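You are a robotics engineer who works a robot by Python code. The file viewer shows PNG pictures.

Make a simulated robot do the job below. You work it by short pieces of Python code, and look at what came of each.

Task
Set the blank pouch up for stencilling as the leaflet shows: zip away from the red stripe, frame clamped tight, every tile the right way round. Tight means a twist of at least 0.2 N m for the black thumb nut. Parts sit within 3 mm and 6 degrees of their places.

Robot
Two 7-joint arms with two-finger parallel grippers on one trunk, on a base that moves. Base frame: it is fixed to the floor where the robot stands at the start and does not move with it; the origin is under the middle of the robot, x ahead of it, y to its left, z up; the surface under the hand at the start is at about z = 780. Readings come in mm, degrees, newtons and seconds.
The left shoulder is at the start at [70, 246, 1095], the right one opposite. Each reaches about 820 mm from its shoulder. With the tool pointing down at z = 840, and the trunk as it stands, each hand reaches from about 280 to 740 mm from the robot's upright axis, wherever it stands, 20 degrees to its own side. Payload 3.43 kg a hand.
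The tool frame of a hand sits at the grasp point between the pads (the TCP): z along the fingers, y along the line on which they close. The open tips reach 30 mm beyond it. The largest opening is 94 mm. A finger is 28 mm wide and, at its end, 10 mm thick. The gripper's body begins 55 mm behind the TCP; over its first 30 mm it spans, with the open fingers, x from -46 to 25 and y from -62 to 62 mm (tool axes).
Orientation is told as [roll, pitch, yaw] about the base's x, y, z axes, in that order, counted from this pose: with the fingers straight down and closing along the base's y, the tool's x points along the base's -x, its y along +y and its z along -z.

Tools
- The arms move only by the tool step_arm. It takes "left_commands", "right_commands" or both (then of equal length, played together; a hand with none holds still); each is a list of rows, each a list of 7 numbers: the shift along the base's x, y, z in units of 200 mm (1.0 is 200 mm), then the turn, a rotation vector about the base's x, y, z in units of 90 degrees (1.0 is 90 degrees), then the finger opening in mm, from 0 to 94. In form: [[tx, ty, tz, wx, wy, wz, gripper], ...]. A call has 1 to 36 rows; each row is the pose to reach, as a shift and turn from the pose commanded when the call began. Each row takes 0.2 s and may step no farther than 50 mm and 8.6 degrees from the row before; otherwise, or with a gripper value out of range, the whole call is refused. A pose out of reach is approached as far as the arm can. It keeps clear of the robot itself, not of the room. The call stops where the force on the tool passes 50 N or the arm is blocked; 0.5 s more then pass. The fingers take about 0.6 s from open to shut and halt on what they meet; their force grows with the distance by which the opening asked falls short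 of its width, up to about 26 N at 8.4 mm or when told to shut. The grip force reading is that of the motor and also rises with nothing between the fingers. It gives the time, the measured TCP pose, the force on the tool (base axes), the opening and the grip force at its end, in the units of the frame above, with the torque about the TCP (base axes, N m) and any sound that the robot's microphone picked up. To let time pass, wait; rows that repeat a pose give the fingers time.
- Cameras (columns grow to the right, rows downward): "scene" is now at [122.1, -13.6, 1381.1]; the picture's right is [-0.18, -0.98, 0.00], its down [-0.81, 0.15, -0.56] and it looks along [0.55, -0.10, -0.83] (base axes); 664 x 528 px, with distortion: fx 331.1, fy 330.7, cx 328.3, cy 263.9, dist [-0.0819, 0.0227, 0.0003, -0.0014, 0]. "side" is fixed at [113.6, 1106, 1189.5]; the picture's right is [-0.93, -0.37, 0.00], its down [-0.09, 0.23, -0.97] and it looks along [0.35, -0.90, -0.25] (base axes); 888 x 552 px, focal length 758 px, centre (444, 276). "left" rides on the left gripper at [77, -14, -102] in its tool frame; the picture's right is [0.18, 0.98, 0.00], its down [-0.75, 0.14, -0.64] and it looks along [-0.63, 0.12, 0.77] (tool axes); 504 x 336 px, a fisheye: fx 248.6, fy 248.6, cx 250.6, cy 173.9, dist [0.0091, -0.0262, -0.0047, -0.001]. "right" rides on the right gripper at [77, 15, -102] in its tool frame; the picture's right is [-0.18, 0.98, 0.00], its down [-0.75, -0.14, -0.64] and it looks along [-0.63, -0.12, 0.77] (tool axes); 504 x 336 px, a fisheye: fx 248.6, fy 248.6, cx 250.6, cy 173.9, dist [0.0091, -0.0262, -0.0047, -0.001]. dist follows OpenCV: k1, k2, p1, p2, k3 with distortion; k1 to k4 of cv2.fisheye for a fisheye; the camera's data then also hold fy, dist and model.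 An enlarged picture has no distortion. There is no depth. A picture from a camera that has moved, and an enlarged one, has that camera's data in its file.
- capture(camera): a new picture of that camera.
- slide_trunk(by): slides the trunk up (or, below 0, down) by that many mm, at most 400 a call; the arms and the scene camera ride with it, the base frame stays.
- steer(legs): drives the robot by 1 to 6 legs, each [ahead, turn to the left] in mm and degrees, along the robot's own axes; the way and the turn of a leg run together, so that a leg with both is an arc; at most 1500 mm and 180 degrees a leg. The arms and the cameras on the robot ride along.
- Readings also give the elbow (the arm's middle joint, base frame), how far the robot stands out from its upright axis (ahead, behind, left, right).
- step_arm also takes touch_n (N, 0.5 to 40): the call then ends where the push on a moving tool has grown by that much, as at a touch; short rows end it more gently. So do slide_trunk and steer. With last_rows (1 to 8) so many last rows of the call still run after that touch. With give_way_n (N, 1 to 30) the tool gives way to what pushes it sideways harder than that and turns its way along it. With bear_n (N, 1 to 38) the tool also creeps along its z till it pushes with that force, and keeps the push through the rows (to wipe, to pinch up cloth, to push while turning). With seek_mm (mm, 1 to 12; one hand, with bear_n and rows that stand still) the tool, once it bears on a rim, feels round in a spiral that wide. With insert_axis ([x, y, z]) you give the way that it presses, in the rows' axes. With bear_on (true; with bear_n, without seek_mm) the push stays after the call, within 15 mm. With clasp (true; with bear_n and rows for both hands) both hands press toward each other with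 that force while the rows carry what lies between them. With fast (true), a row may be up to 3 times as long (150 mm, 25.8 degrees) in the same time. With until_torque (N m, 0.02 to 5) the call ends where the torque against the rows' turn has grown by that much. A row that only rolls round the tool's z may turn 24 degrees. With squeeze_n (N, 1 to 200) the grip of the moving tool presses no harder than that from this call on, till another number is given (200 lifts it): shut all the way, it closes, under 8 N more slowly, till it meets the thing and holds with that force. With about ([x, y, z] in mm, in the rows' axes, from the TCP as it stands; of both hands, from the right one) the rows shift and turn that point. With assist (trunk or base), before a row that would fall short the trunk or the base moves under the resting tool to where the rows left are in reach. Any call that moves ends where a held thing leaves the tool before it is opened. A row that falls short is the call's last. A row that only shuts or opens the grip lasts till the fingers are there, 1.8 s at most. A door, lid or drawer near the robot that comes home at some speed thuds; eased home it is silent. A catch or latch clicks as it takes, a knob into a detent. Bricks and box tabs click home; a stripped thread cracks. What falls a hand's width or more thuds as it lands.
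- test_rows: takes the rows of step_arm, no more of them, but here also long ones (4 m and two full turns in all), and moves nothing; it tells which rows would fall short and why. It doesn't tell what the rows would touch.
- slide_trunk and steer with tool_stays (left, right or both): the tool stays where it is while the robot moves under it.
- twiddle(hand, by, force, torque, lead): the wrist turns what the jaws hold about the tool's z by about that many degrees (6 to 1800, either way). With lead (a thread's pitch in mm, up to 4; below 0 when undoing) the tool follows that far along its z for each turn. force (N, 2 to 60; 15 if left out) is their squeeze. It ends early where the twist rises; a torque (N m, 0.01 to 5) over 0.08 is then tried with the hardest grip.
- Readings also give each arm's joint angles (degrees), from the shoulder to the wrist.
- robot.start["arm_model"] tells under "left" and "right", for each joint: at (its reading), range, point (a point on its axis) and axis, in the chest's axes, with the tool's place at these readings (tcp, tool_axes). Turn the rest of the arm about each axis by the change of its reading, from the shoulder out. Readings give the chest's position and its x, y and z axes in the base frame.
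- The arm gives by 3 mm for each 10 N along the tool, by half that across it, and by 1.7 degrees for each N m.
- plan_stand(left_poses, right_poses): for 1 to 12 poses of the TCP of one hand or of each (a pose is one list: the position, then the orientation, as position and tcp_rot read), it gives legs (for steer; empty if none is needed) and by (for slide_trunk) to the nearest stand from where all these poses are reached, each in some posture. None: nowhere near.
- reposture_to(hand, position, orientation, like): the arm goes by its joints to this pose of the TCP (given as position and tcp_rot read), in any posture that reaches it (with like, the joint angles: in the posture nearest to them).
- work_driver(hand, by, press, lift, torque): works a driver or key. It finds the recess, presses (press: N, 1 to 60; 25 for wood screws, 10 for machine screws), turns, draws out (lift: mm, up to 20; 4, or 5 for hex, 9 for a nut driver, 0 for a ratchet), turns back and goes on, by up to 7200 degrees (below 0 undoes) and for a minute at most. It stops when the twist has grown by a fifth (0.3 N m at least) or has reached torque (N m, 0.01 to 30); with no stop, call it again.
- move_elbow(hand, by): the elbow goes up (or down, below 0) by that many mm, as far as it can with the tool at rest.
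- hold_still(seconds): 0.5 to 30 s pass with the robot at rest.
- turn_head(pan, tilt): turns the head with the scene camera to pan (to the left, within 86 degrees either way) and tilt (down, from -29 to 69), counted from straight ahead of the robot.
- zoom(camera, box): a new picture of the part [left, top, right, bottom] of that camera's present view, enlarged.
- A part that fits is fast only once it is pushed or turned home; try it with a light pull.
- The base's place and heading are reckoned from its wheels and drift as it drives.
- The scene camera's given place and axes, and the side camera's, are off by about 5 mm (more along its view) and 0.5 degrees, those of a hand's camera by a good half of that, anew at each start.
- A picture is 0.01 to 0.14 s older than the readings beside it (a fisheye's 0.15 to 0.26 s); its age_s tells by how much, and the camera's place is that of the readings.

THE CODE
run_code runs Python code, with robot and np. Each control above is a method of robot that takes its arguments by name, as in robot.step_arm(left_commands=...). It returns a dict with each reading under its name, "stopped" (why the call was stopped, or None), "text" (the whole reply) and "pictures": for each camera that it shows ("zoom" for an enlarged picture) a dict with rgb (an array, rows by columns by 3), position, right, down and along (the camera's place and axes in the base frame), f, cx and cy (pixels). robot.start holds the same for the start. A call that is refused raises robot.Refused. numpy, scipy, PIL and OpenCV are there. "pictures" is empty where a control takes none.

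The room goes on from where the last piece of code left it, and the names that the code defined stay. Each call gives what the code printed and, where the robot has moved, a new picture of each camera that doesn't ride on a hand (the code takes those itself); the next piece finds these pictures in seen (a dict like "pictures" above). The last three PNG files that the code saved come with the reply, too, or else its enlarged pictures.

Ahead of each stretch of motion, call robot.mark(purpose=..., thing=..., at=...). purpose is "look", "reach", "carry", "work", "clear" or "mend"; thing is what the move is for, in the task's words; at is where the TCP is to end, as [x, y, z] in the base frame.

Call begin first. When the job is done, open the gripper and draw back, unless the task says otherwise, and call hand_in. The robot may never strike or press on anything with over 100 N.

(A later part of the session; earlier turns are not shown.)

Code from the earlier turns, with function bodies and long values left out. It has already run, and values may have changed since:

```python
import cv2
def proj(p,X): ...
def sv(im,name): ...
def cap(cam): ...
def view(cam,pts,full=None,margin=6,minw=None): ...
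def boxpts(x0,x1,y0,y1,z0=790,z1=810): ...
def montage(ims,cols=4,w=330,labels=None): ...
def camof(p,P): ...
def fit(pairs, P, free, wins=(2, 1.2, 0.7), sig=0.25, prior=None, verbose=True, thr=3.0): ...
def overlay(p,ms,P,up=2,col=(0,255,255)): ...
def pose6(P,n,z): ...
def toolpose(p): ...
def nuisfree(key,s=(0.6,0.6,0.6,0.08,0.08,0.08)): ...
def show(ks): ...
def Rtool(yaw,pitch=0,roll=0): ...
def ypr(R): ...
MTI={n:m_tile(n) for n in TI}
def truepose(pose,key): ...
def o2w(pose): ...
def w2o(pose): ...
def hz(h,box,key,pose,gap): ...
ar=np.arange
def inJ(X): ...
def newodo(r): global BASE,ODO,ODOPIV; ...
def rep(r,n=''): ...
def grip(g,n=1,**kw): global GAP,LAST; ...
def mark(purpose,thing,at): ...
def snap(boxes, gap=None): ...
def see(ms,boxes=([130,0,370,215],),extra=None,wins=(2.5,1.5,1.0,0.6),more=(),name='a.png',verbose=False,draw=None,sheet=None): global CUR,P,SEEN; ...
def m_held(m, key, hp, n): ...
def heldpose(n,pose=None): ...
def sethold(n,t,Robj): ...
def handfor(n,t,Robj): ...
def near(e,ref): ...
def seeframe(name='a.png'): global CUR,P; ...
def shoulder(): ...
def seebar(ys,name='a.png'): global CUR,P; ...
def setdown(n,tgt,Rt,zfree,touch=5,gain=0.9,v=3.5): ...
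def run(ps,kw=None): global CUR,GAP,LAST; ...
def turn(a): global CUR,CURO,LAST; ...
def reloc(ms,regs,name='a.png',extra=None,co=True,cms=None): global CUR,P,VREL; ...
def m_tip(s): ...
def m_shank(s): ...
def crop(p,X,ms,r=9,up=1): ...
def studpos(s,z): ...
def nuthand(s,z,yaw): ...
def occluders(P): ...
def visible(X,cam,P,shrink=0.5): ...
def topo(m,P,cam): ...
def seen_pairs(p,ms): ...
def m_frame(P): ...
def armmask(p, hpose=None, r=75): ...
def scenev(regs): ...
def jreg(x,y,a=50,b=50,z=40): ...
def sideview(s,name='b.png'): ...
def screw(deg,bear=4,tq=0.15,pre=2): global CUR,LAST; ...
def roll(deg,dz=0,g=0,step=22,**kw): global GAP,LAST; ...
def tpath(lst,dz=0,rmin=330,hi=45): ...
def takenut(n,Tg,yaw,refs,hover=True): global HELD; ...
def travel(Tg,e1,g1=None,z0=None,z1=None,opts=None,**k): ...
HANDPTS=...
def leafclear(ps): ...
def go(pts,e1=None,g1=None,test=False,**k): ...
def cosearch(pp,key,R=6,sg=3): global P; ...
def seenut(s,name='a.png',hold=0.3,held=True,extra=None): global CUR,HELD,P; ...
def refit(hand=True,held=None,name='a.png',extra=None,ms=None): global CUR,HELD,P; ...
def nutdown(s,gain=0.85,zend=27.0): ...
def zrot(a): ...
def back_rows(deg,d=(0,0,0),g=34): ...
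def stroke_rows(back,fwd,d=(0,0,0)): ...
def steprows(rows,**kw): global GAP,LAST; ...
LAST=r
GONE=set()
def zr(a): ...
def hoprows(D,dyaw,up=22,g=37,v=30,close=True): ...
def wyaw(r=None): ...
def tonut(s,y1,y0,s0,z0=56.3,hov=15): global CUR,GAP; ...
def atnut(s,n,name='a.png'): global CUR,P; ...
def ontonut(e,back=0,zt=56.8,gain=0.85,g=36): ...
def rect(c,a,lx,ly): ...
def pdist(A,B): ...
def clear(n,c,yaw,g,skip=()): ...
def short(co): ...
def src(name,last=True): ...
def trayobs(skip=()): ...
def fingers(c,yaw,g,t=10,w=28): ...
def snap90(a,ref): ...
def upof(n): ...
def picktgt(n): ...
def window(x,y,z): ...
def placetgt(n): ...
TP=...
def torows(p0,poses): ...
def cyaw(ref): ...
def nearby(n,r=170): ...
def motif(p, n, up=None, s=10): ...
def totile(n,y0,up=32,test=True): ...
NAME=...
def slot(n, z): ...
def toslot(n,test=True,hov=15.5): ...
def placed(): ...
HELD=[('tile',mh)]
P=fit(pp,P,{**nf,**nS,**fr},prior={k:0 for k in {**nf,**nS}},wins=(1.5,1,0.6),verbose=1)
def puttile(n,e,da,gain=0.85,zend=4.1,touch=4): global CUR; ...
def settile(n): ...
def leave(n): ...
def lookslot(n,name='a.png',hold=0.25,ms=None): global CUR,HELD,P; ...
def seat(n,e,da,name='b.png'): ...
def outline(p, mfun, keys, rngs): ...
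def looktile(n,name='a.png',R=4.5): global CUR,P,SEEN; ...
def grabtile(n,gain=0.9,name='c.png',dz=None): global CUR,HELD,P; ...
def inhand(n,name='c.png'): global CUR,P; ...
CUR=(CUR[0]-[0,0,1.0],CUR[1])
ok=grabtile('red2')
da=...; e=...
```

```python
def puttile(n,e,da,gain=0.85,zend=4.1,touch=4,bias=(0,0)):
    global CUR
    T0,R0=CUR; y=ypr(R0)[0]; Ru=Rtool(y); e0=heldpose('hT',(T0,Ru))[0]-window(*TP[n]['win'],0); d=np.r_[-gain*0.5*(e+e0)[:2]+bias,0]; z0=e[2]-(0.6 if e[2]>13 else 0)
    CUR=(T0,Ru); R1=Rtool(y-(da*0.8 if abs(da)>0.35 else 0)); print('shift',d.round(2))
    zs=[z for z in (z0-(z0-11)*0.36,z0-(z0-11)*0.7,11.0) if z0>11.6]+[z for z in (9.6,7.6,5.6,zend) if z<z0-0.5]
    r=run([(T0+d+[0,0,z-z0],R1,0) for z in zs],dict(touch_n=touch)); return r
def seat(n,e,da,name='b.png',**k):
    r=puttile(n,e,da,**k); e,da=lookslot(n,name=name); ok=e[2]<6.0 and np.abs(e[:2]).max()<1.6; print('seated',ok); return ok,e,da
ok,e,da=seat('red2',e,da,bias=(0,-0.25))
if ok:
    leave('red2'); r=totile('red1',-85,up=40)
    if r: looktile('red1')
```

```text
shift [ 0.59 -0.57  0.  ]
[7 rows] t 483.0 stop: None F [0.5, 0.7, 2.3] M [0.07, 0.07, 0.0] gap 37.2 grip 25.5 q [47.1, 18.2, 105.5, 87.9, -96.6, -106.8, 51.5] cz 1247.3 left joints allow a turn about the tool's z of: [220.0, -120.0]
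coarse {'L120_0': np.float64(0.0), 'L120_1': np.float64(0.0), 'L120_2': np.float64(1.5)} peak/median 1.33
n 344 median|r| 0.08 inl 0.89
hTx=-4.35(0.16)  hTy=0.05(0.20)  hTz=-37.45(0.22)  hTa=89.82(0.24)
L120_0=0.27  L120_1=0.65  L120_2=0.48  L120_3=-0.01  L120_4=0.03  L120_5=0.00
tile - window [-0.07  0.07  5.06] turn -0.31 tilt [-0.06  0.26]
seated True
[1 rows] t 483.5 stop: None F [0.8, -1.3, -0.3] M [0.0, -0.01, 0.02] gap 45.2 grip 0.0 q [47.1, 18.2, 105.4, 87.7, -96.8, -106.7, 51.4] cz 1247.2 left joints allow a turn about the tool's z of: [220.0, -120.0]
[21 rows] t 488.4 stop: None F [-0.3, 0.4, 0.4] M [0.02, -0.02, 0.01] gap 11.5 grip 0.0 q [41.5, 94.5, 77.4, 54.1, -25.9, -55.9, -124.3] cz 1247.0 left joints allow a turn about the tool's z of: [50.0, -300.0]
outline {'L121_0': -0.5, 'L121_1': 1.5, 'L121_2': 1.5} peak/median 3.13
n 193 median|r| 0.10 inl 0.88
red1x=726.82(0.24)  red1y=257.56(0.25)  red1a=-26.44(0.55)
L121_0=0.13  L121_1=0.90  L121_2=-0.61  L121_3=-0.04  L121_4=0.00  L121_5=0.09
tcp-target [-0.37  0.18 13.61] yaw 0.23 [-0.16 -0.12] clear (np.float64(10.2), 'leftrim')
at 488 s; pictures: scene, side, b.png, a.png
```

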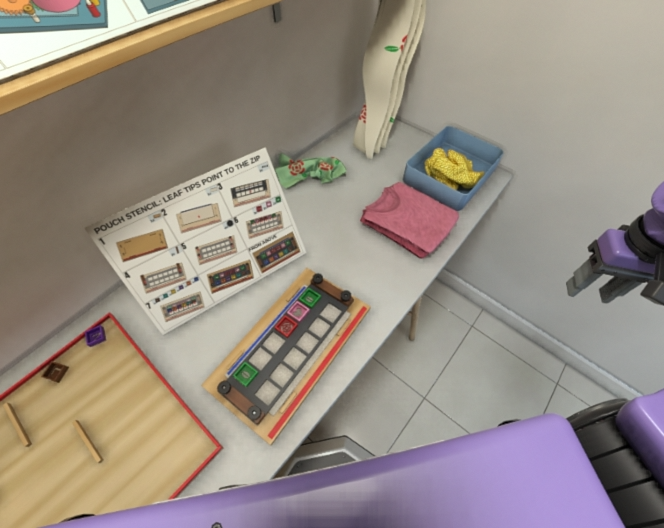

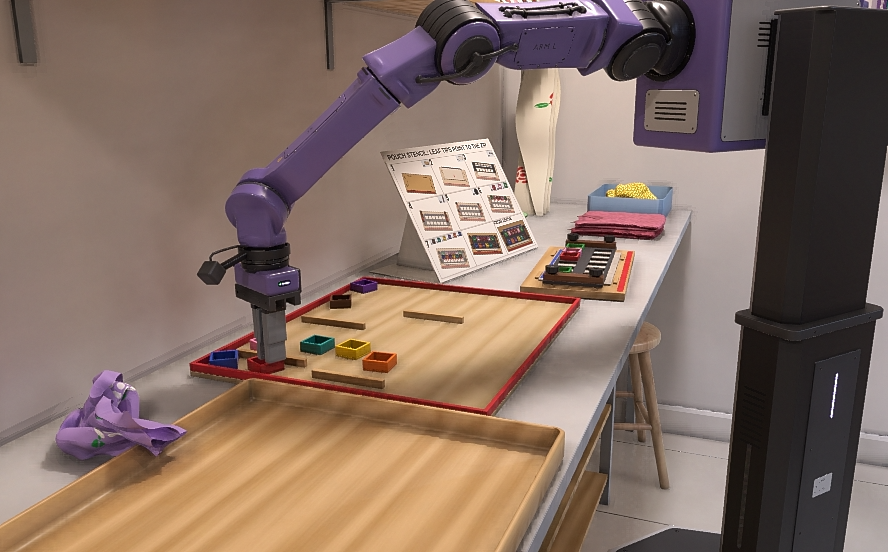

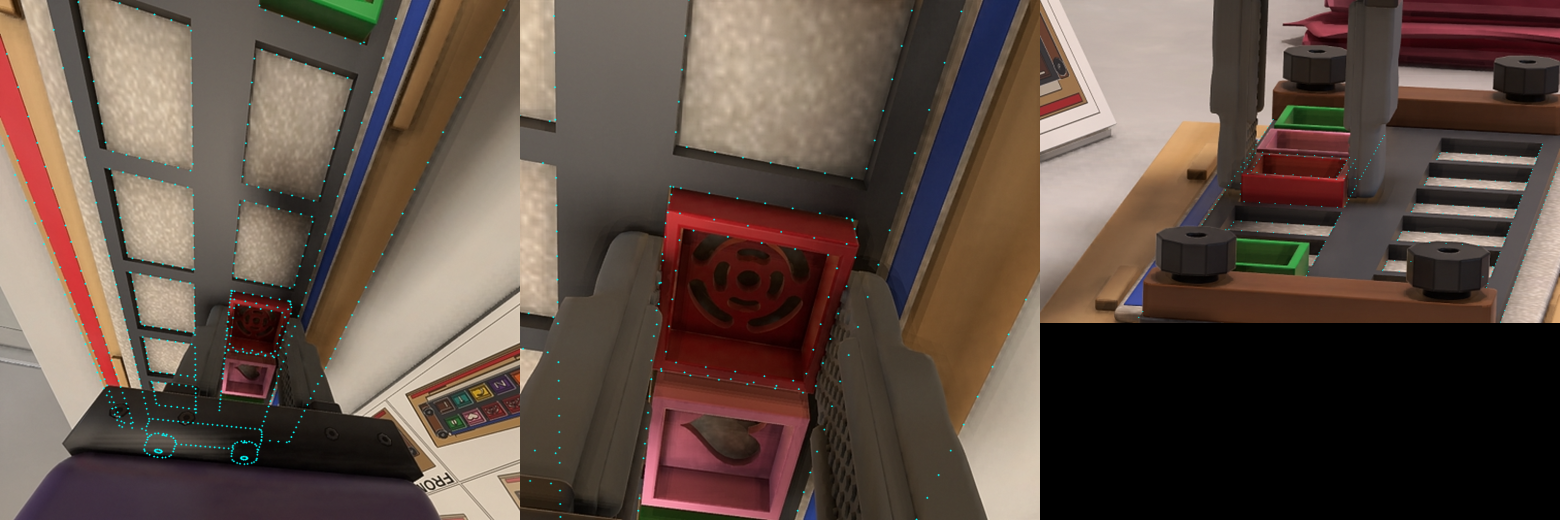

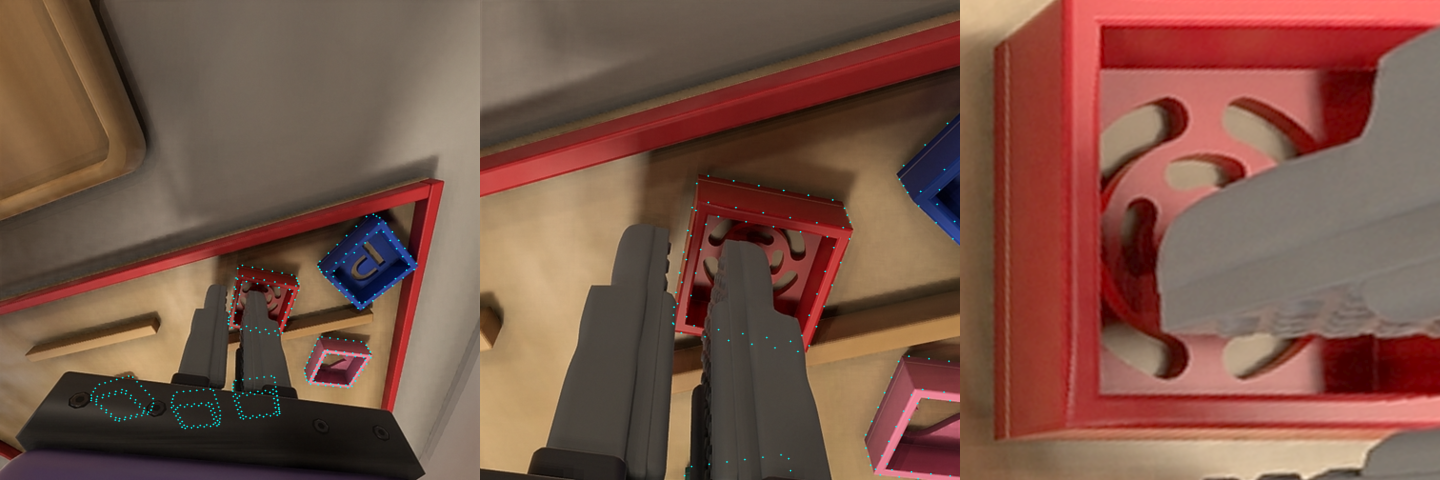

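```python
print(LAST['left_elbow'])
V,key,hp,full=snap([[280,60,400,180],[260,150,380,250]]); nf=nuisfree(key,(1.5,1.5,2.5,.12,.12,.2))
V0=hz('left',[90,0,410,215],key,hp,11.5)
P=fit(seen_pairs(V0,[MTI['red1'],MTI['blue'],MTI['pink1']])+[(V[0],MTI['blue']),(V[1],MTI['pink1'])],P,{**nf,**{n_+c:1 for n_ in('blue','pink1') for c in 'xya'}},prior={k:0 for k in nf},wins=(2,1.2,0.6),verbose=1)
sv(montage([overlay(V[0],[MTI['blue']],P),motif(V[0],'blue'),motif(V[1],'pink1')],3,420),'b.png')
ok=grabtile('red1'); print(ok)
if ok:
    r=toslot('red1')
    if r: e,da=lookslot('red1')
```

```text
[473.4, 152.2, 1238.3]
n 270 median|r| 0.09 inl 0.88
bluex=792.90(0.27)  bluey=265.15(0.33)  bluea=35.09(0.36)  pink1x=773.49(0.34)  pink1y=185.40(0.37)  pink1a=-23.86(0.44)
[4 rows] t 489.6 stop: None F [-0.3, 0.0, -0.9] M [-0.02, 0.02, 0.03] gap 11.5 grip 0.1 q [41.0, 92.1, 75.4, 52.0, -23.6, -53.9, -126.9] cz 1247.0 left joints allow a turn about the tool's z of: [40.0, -300.0]
[1 rows] t 490.1 stop: None F [0.9, 0.1, 0.2] M [0.0, -0.03, 0.0] gap 1.9 grip 25.9 q [40.9, 92.1, 75.4, 51.8, -23.5, -53.9, -126.9] cz 1247.0 left joints allow a turn about the tool's z of: [40.0, -300.0]
outline {'red1x': 0.0, 'red1y': 0.0, 'L123_2': -1.0} peak/median 2.35
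n 148 median|r| 0.07 inl 0.91
red1x=725.76(0.23)  red1y=257.82(0.25)  red1a=-26.62(0.58)
hTx=0.35  hTy=17.47  hTz=-37.22  hTa=90.06
True
[21 rows] t 494.8 stop: None F [-0.3, -0.7, -0.7] M [0.0, 0.0, 0.0] gap 1.9 grip 25.5 q [42.5, 26.4, 106.8, 102.1, -96.1, -110.9, 57.8] cz 1247.1 left joints allow a turn about the tool's z of: [230.0, -110.0]
coarse {'L124_0': np.float64(0.0), 'L124_1': np.float64(-0.75), 'L124_2': np.float64(1.5)} peak/median 1.31
n 385 median|r| 0.07 inl 0.92
hTx=0.31(0.15)  hTy=17.48(0.15)  hTz=-37.24(0.22)  hTa=90.06(0.23)
L124_0=-1.03  L124_1=-0.05  L124_2=0.70  L124_3=0.00  L124_4=0.04  L124_5=0.10
tile - window [ 0.87 -0.75 15.72] turn 0.06 tilt [-0.12 -0.19]
at 495 s; pictures: scene, side, b.png, c.png, a.png
```

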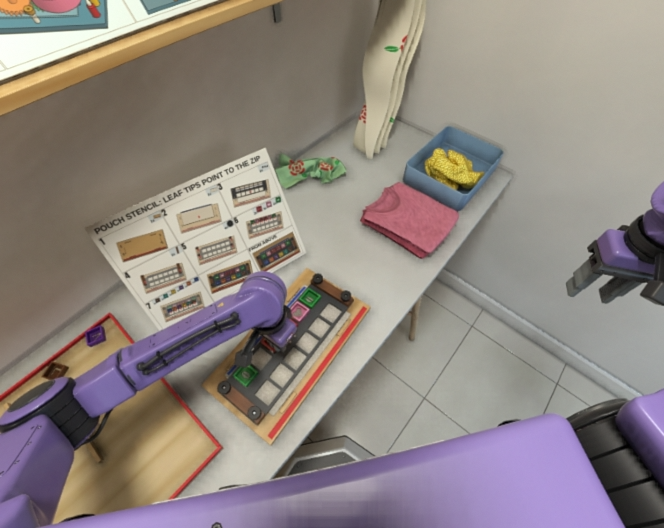

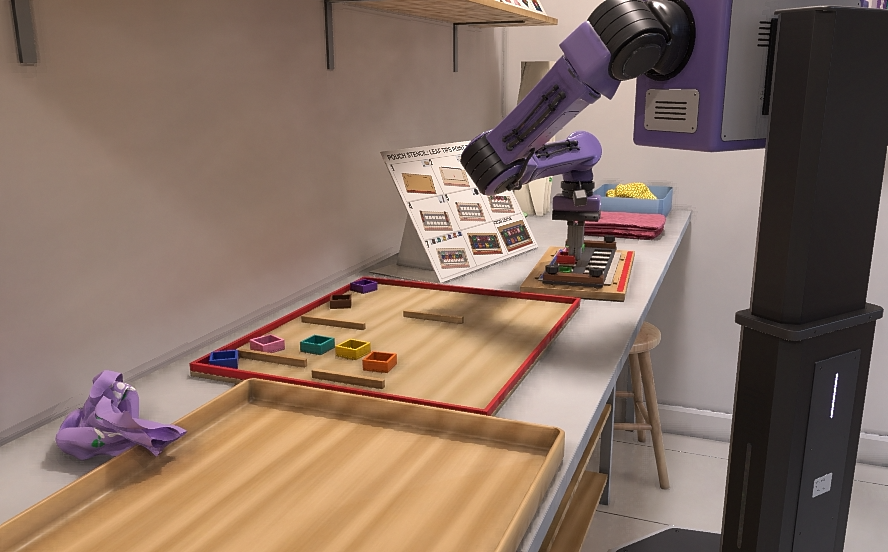

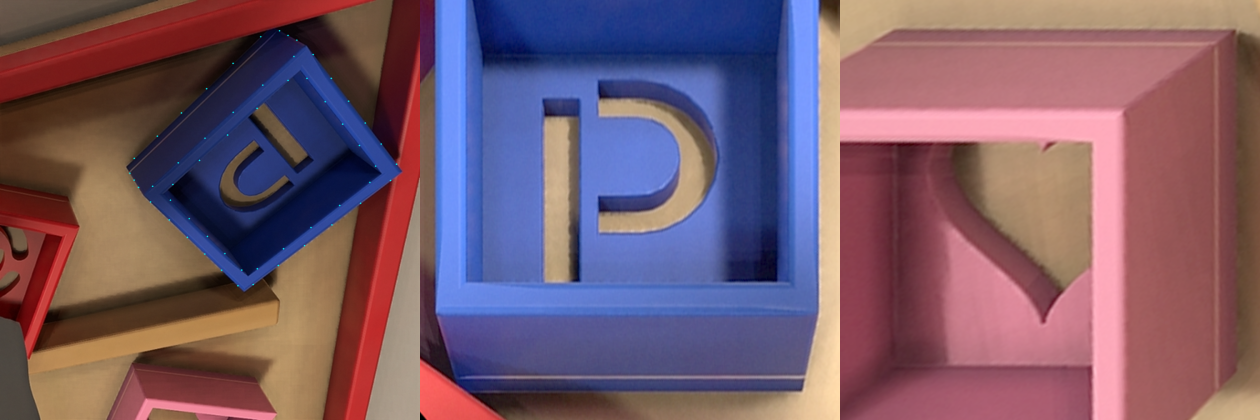

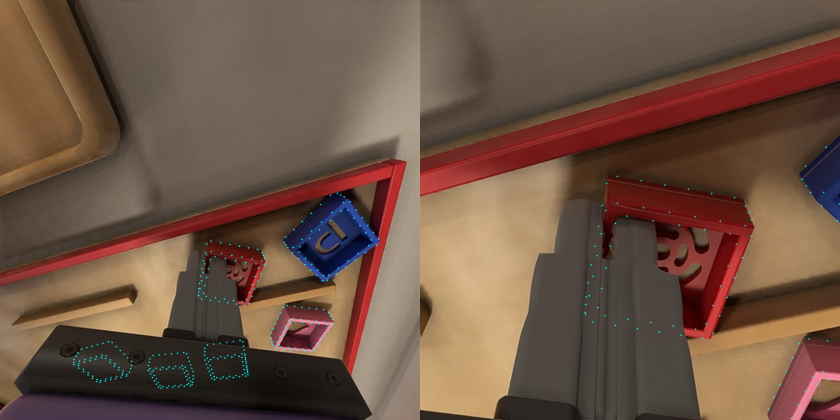

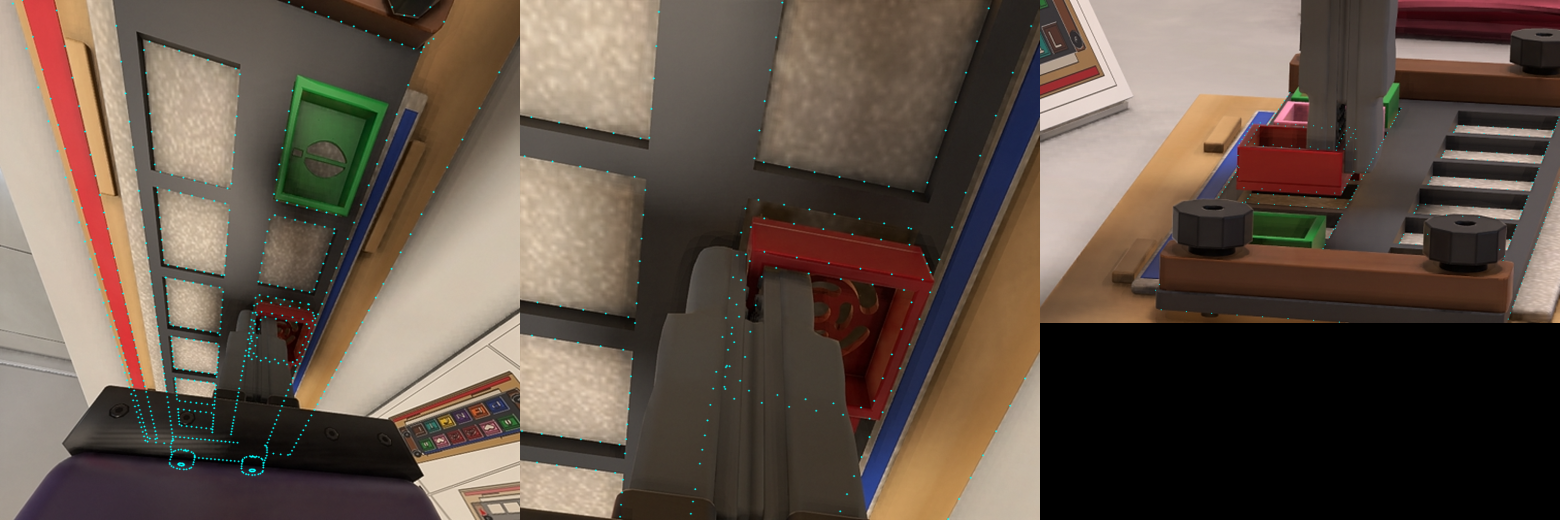

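```python
ok,e,da=seat('red1',e,da,bias=(-0.1,-0.15))
if ok:
    leave('red1'); r=totile('pink1',-85,up=40)
    if r: looktile('pink1')
```

```text
shift [-0.89  0.45  0.  ]
[7 rows] t 496.6 stop: None F [0.6, -1.0, -0.1] M [0.0, -0.02, -0.02] gap 1.9 grip 25.4 q [42.0, 26.1, 106.1, 100.8, -97.7, -109.1, 56.6] cz 1247.1 left joints allow a turn about the tool's z of: [230.0, -130.0]
coarse {'L125_0': np.float64(0.75), 'L125_1': np.float64(0.0), 'L125_2': np.float64(3.0)} peak/median 1.35
n 381 median|r| 0.08 inl 0.90
hTx=0.36(0.19)  hTy=17.54(0.16)  hTz=-37.19(0.23)  hTa=90.06(0.24)
L125_0=1.21  L125_1=0.90  L125_2=2.04  L125_3=-0.01  L125_4=0.04  L125_5=0.02
tile - window [ 0.91 -0.5   6.06] turn 0.05 tilt [-0.17 -0.19]
seated False
at 497 s; pictures: scene, side, b.png
```

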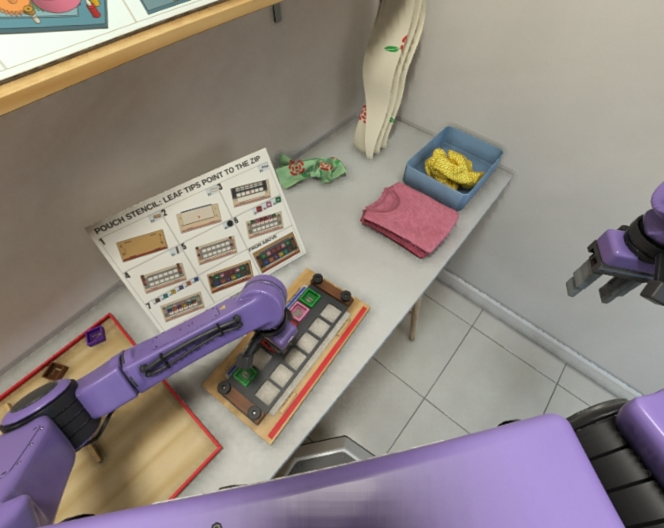

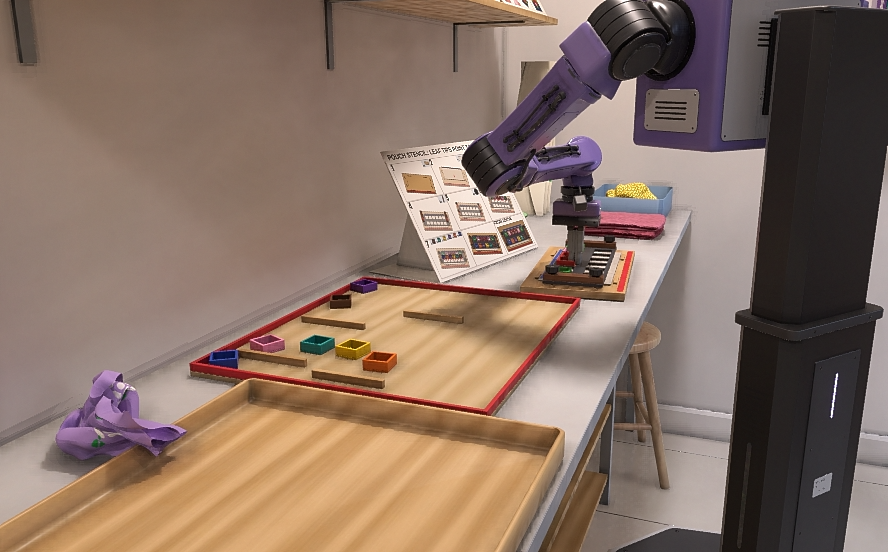

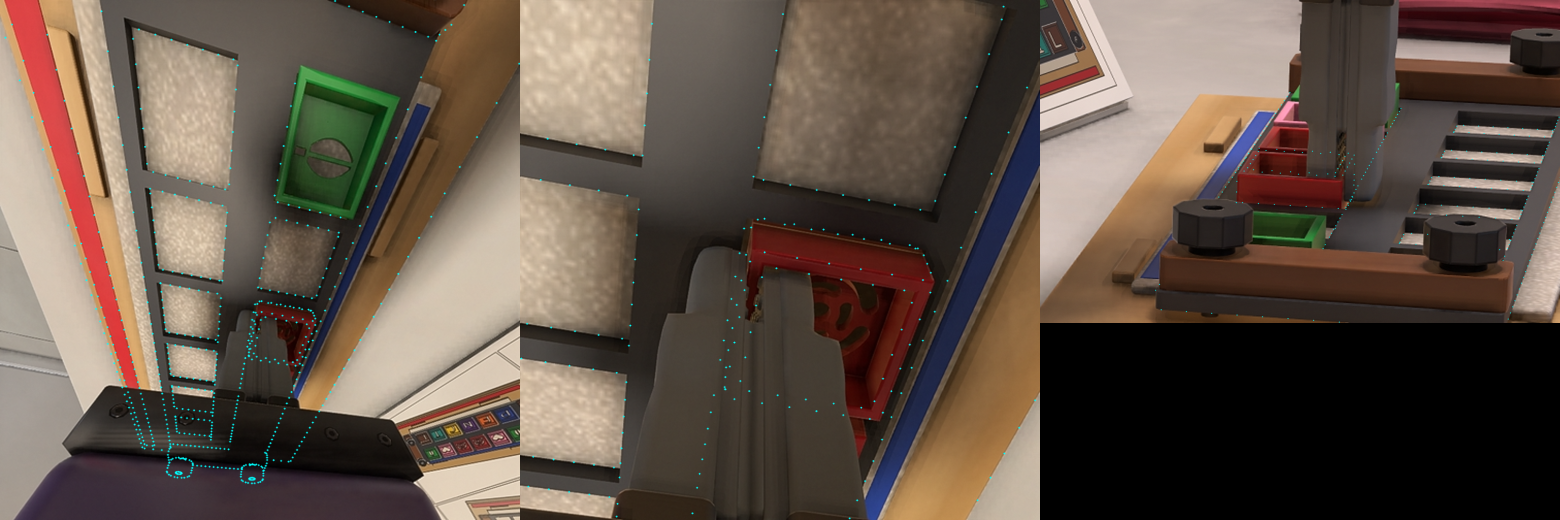

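```python
CUR=(CUR[0]-[0,0,0.5],CUR[1])
leave('red1'); r=totile('pink1',-85,up=40)
if r: looktile('pink1')
zs=view('side',jreg(31,0,40,140,30)); sv(zs['rgb'],'b.png')
```

```text
[1 rows] t 497.4 stop: None F [0.5, 0.3, 1.2] M [-0.04, -0.02, 0.0] gap 9.6 grip 0.2 q [42.0, 26.1, 106.1, 100.8, -97.7, -109.1, 56.6] cz 1247.1 left joints allow a turn about the tool's z of: [230.0, -130.0]
[19 rows] t 501.9 stop: None F [-0.5, -0.4, 0.6] M [-0.03, -0.02, -0.02] gap 45.8 grip 0.2 q [33.0, 86.9, 101.4, 51.9, -43.1, -62.7, -104.2] cz 1248.6 left joints allow a turn about the tool's z of: [60.0, -270.0]
outline {'L126_0': -1.0, 'L126_1': 1.5, 'L126_2': 0.0} peak/median 2.24
n 173 median|r| 0.10 inl 0.90
pink1x=773.72(0.23)  pink1y=185.30(0.23)  pink1a=-23.69(0.41)
L126_0=-0.76  L126_1=0.73  L126_2=0.19  L126_3=-0.02  L126_4=0.02  L126_5=-0.11
tcp-target [-1.73  1.04 12.96] yaw -0.25 [0.39 0.08] clear (np.float64(9.1), 'far')
at 502 s; pictures: scene, side, a.png, b.png
```

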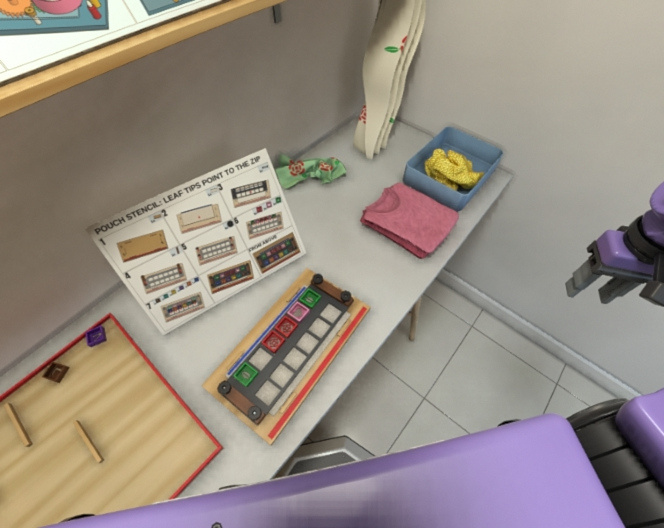

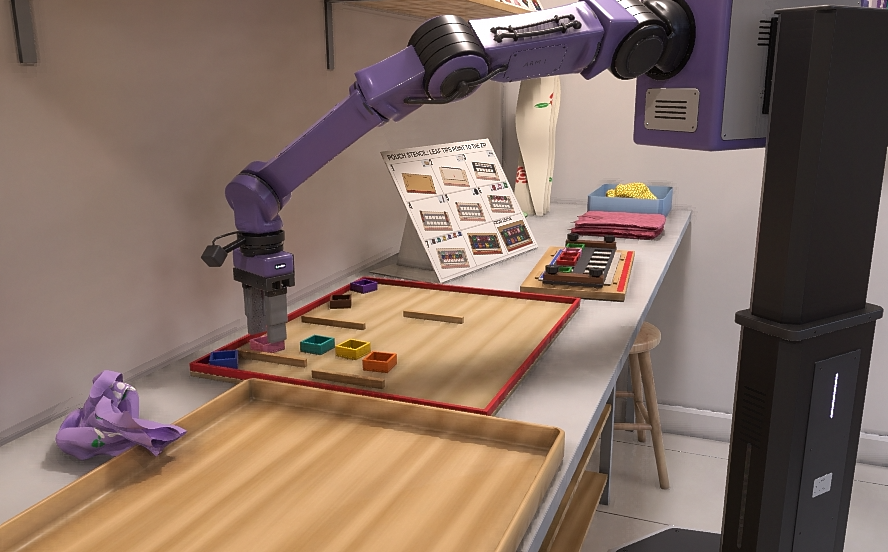

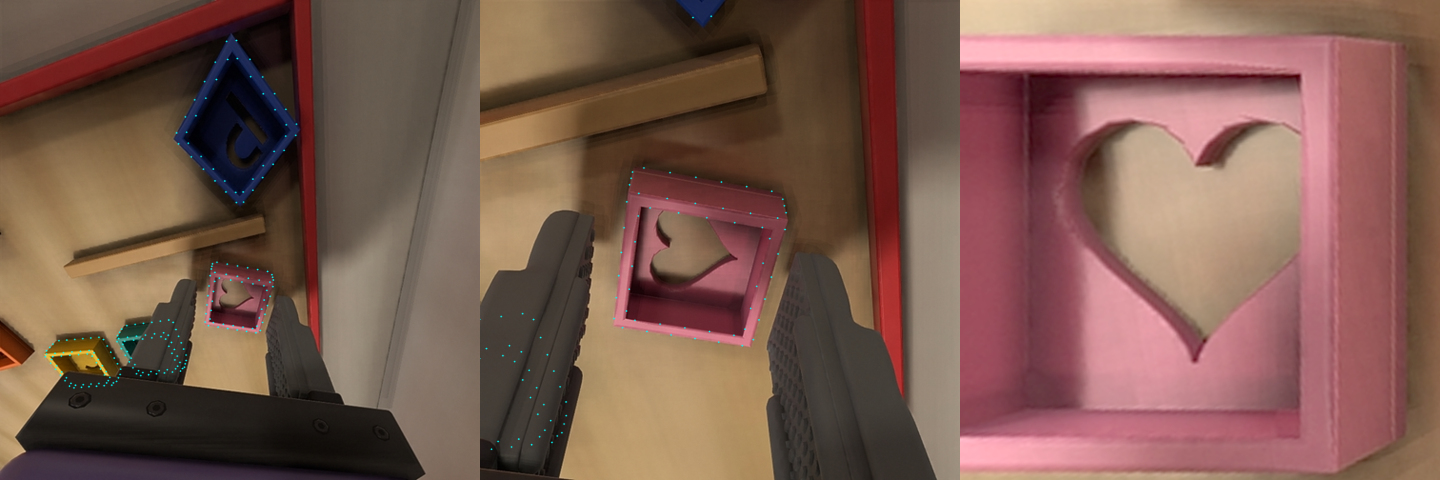

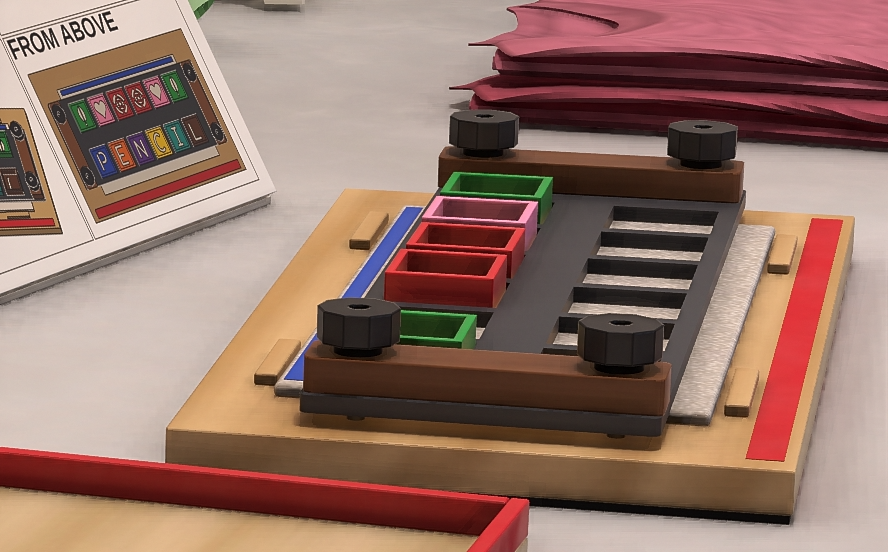

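```python
_leaf0=globals().get('_leaf0') or leafclear
def leafclear(ps):
    w=880-max((HANDPTS@R.T+T)[:,0].max() for T,R,g in ps); c=_leaf0(ps); print('clear: leaflet %d wall %d'%(c,w),end=' | '); return min(c,w+10)
ok=grabtile('pink1',name=None); print(ok)
if ok:
    r=toslot('pink1')
    if r: e,da=lookslot('pink1')
```

```text
[4 rows] t 503.3 stop: None F [0.3, 0.1, 0.3] M [0.01, 0.03, 0.02] gap 45.8 grip 0.0 q [33.0, 83.8, 101.0, 47.8, -42.0, -63.2, -105.2] cz 1248.6 left joints allow a turn about the tool's z of: [60.0, -280.0]
[1 rows] t 504.2 stop: None F [-0.3, 0.4, 1.2] M [0.0, 0.01, -0.02] gap 36.8 grip 25.8 q [33.1, 83.6, 100.9, 47.5, -42.0, -63.2, -105.3] cz 1248.6 left joints allow a turn about the tool's z of: [60.0, -280.0]
outline {'pink1x': 0.5, 'pink1y': 0.5, 'L127_2': -1.0} peak/median 1.75
n 123 median|r| 0.06 inl 0.93
pink1x=774.49(0.29)  pink1y=185.56(0.24)  pink1a=-23.61(0.66)
hTx=-1.07  hTy=0.01  hTz=-37.47  hTa=89.82
True
clear: leaflet 80 wall 37 | [22 rows] t 509.0 stop: None F [-0.4, -0.1, 0.1] M [-0.03, 0.01, -0.02] gap 36.8 grip 26.2 q [40.7, 36.3, 106.9, 110.7, -95.8, -108.6, -123.6] cz 1247.8 left joints allow a turn about the tool's z of: [50.0, -300.0]
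coarse {'L128_0': np.float64(0.0), 'L128_1': np.float64(0.75), 'L128_2': np.float64(3.0)} peak/median 1.39
n 329 median|r| 0.10 inl 0.88
hTx=-1.09(0.14)  hTy=0.02(0.17)  hTz=-37.46(0.21)  hTa=89.81(0.23)
L128_0=0.11  L128_1=1.54  L128_2=2.86  L128_3=0.21  L128_4=0.23  L128_5=0.14
tile - window [-0.06  0.17 18.23] turn -0.04 tilt [-0.11  0.58]
at 509 s; pictures: scene, side, a.png
```

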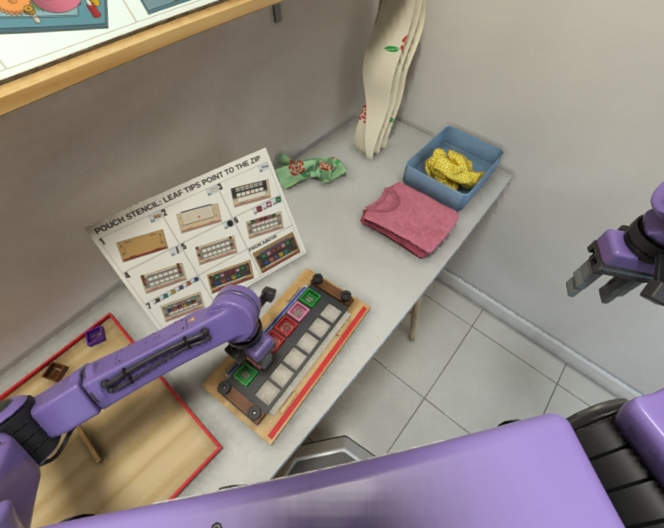

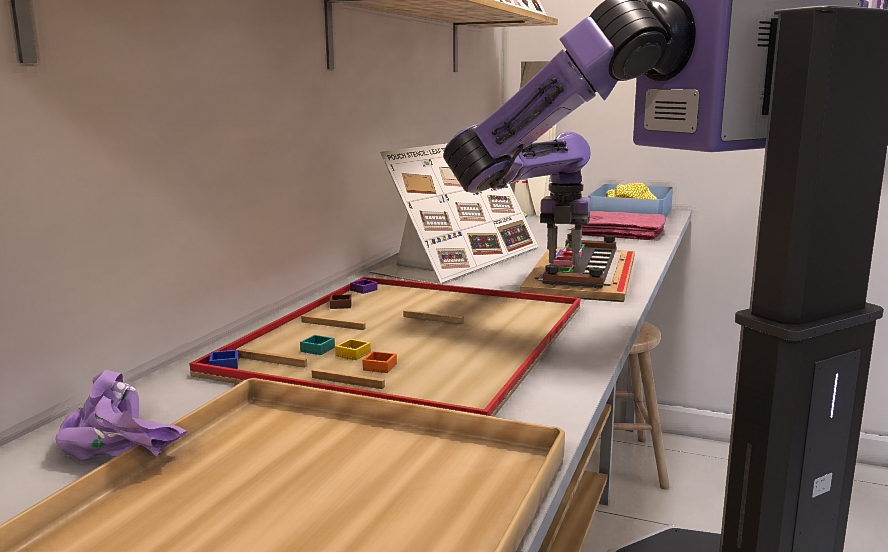

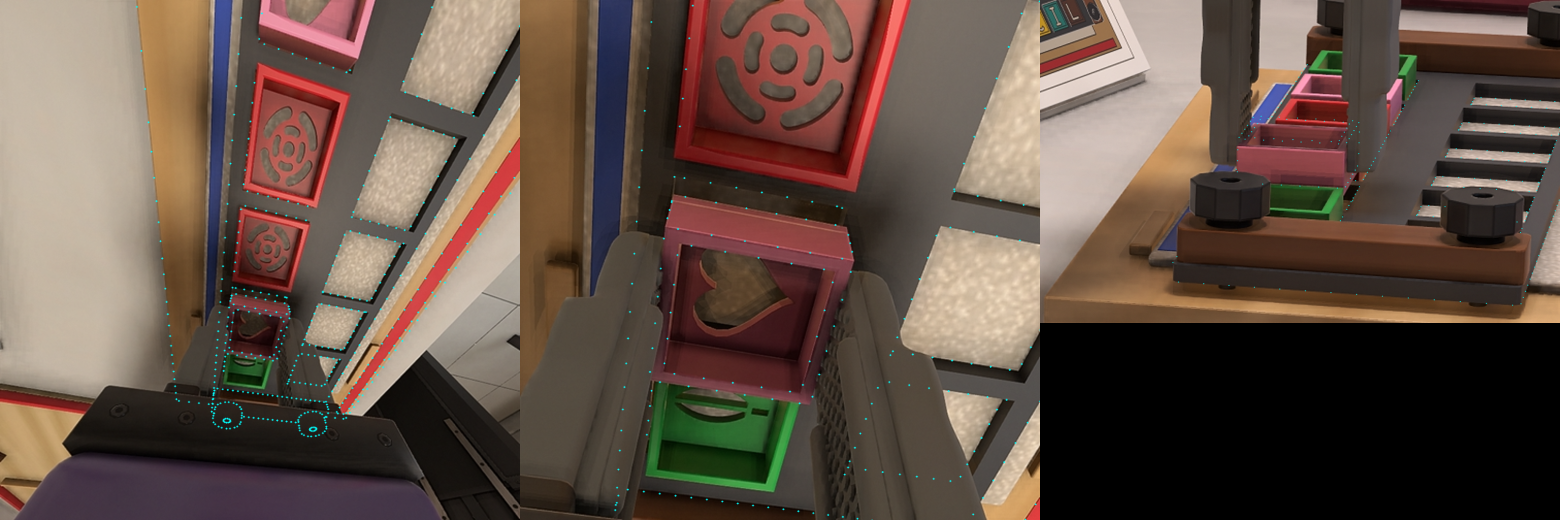

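```python
def sidecheck(n,e,name=None):
    # the side picture is fresher: it gives the held tile's height and its place across the view
    global P,HELD,CUR
    t,R=heldpose('hT'); zs=view('side',[t+[i,0,k] for i in(-35,35) for k in(-8,26)],minw=80); q=camof(zs,P); v=t-q['position']; u=np.array([v[1],-v[0],0]); u/=np.linalg.norm(u); u*=np.sign(u[0])
    P['qu']=0.; P['qz']=float(np.clip(15.5-e[2],-3,0))*0.8 if e[2]>12 else 0.
    def mq(Q): return R,t+u*Q['qu']+[0,0,Q['qz']],[(rect(0,0,38,38),0,16,'all',1.5)]
    H,W=zs['rgb'].shape[:2]; M=np.zeros((H,W),np.uint8); g=LAST['left_finger_gap']/2; T,Rh=CUR
    for b in [(-15,15,g,g+11,-30,31),(-15,15,-g-11,-g,-30,31)]: cv2.fillConvexPoly(M,cv2.convexHull(proj(q,np.array(boxpts(*b),float)@Rh.T+T+[0,0,P['qz']]).astype(np.int32)),1)
    zs['mask']=M>0; old=list(HELD); HELD=[('tile',mq)]
    P=fit([(zs,mq)],P,{'qu':1,'qz':2},wins=(1.0,0.6,0.35),verbose=1); im=overlay(zs,[mq,m_frame],P); HELD=old
    if name: sv(montage([im],1,700),name)
    return u*P['qu']+[0,0,P['qz']]
dq=sidecheck('pink1',e,'b.png'); print(dq,e+dq)
```

```text
Traceback (most recent call last):
  File "code147", line 13, in <module>
    dq=sidecheck('pink1',e,'b.png'); print(dq,e+dq)
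  File "code147", line 10, in sidecheck
    P=fit([(zs,mq)],P,{'qu':1,'qz':2},wins=(1.0,0.6,0.35),verbose=1); im=overlay(zs,[mq,m_frame],P); HELD=old
  File "code64", line 35, in topo
    T=_topo3(m,P,cam)
  File "code19", line 12, in topo
    if pr[0][3]!='silf': return _topo2(m,P,cam)
                                ~~~~~~^^^^^^^^^
TypeError: 'float' object cannot be interpreted as an integer
at 509 s; pictures: 1146_zoom.png
```

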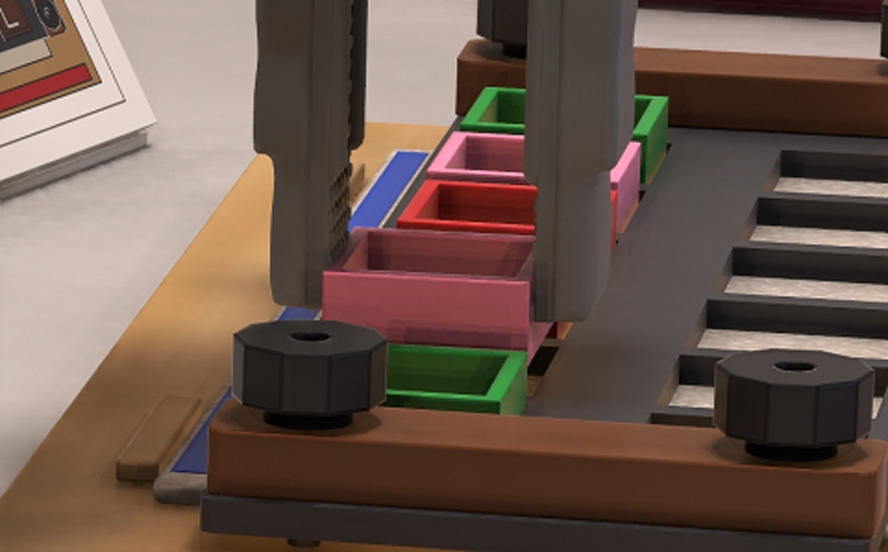

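```python
for i,s in src('topo')[:1]: print(s)
s=src('sidecheck')[-1][1].replace("'all',1.5)]","'all',16),(rect(0,0,32,32),0,16,'top',10)]"); exec(s)
dq=sidecheck('pink1',e,'b.png'); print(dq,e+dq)
```

```text
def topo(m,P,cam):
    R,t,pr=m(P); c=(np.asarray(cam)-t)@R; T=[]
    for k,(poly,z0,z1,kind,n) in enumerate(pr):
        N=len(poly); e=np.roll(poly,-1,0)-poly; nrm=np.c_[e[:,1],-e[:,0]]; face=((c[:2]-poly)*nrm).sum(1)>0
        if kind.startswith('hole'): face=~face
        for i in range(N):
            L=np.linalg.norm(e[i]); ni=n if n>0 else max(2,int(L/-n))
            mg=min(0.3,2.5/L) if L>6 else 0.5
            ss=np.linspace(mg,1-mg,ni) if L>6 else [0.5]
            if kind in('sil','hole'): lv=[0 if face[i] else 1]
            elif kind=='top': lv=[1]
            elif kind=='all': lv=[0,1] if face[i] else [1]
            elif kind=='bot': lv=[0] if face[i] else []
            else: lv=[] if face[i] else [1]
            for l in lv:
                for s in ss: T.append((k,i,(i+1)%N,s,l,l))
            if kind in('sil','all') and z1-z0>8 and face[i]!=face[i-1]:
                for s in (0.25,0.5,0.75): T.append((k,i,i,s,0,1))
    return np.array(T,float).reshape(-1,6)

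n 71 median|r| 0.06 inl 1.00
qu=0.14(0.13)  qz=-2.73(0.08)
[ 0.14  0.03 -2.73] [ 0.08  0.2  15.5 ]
at 509 s; pictures: b.png
```

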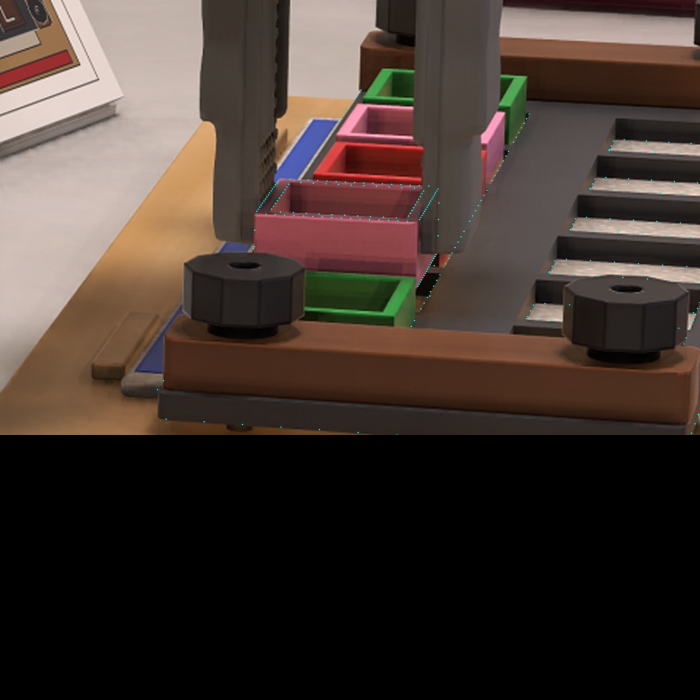

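```python
def lookslot2(n,name='a.png'):
    global CUR
    e,da=lookslot(n,name=name); dq=sidecheck(n,e); CUR=(CUR[0]+dq,CUR[1]); print('with side picture',e+dq); return e+dq,da
exec(src('puttile')[-1][1].replace("z0=e[2]-(0.6 if e[2]>13 else 0)","z0=e[2]"))
CUR=(CUR[0]+dq,CUR[1]); e=e+dq
ok,e,da=seat('pink1',e,da)
T,y=picktgt('blue'); W,yw,err=placetgt('blue'); print(T,y,W,yw,err)
for dz in (-50,-85): print(dz,tpath([(T,y),(W,yw)],dz)[:300])
```

```text
shift [-0.23 -0.16  0.  ]
[7 rows] t 510.8 stop: None F [1.1, -0.3, 0.6] M [0.02, 0.0, 0.01] gap 36.8 grip 26.4 q [40.2, 35.9, 106.2, 109.3, -97.6, -106.6, -124.8] cz 1247.8 left joints allow a turn about the tool's z of: [40.0, -310.0]
coarse {'L129_0': np.float64(-0.75), 'L129_1': np.float64(0.75), 'L129_2': np.float64(1.5)} peak/median 1.39
n 299 median|r| 0.07 inl 0.85
hTx=-1.06(0.16)  hTy=0.04(0.20)  hTz=-37.43(0.21)  hTa=89.80(0.24)
L129_0=-1.23  L129_1=1.58  L129_2=1.23  L129_3=-0.00  L129_4=0.22  L129_5=0.11
tile - window [-0.28  0.03  6.05] turn -0.14 tilt [0.14 0.53]
seated False
[778.58 255.09 824.9 ] -54.91211906675728 [ 383.32 -377.49  839.72] 5.038135480969004 0.0
-50 every row is in reach
-85 every row is in reach
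at 511 s; pictures: scene, side, b.png
```

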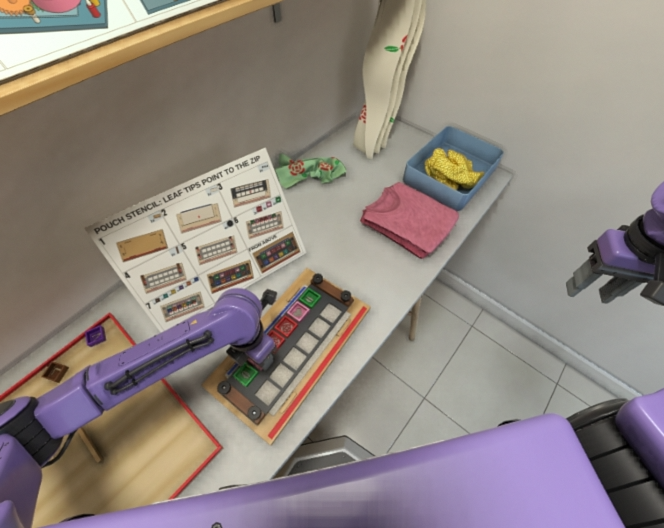

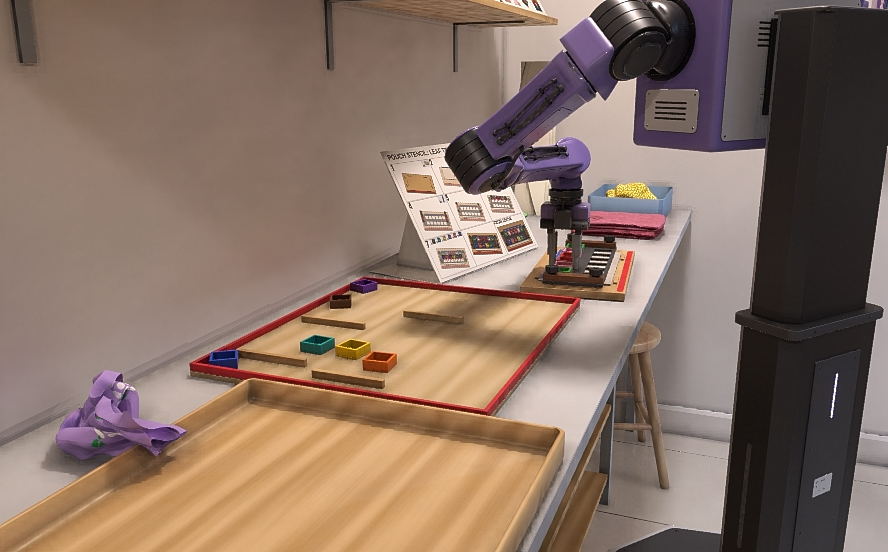

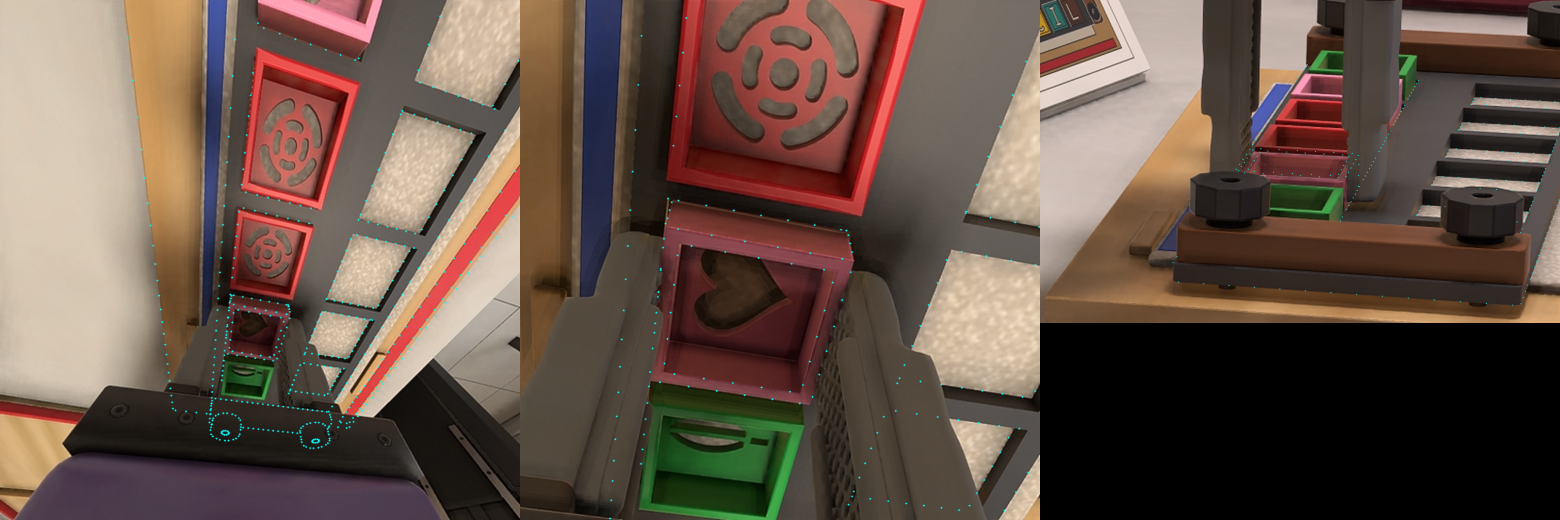

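```python
def seat(n,e,da,name='b.png',**k):
    r=puttile(n,e,da,**k); e,da=lookslot2(n,name=name); ok=e[2]<6.2 and np.abs(e[:2]).max()<1.6; print('seated',ok); return ok,e,da
CUR=(CUR[0]-[0,0,1.2],CUR[1])
leave('pink1'); n='blue'; T,y=picktgt(n); mark('reach',NAME[n],T)
r=travel(T+[0,0,15+60],[y,0,0],TP[n]['g'],CUR[0][2]+45,T[2]+15+60+5,e0=[cyaw(-265),0,0],drop=4)
if r:
    r=robot.slide_trunk(by=-60); LAST=r; rep(r,0); CUR=(CUR[0]-[0,0,60],CUR[1]); print(o2w(toolpose(cap('left')))[0]-CUR[0]); looktile(n)
```

```text
[1 rows] t 511.3 stop: None F [-0.2, 0.1, -0.5] M [-0.02, -0.01, 0.04] gap 44.9 grip 0.1 q [40.2, 35.9, 106.1, 109.3, -97.6, -106.6, -124.8] cz 1247.8 left joints allow a turn about the tool's z of: [40.0, -310.0]
clear: leaflet 88 wall 21 | [29 rows] t 517.8 stop: None F [-0.4, -0.1, 0.4] M [-0.01, -0.03, 0.0] gap 10.1 grip 0.0 q [35.6, 88.1, 102.0, 38.3, -33.8, -75.8, -53.9] cz 1249.0 left joints allow a turn about the tool's z of: [110.0, -220.0]
[0 rows] t 519.2 stop: None F [0.1, 0.9, -0.3] M [0.0, 0.0, 0.03] gap 10.1 grip 0.2 q [28.3, 88.5, 110.0, 38.8, -34.5, -76.0, -53.5] cz 1186.4 
[-0.42 -0.77 -0.36]
outline {'L130_0': -2.5, 'L130_1': 0.5, 'L130_2': 0.0} peak/median 2.61
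n 120 median|r| 0.09 inl 0.92
bluex=792.98(0.51)  bluey=265.20(0.59)  bluea=35.15(0.55)
L130_0=-1.06  L130_1=1.36  L130_2=0.02  L130_3=0.01  L130_4=0.00  L130_5=-0.02
tcp-target [-1.53  0.57 14.66] yaw 0.01 [-0.16 -0.34] clear (np.float64(4.1), 'S3')
at 519 s; pictures: scene, side, a.png
```

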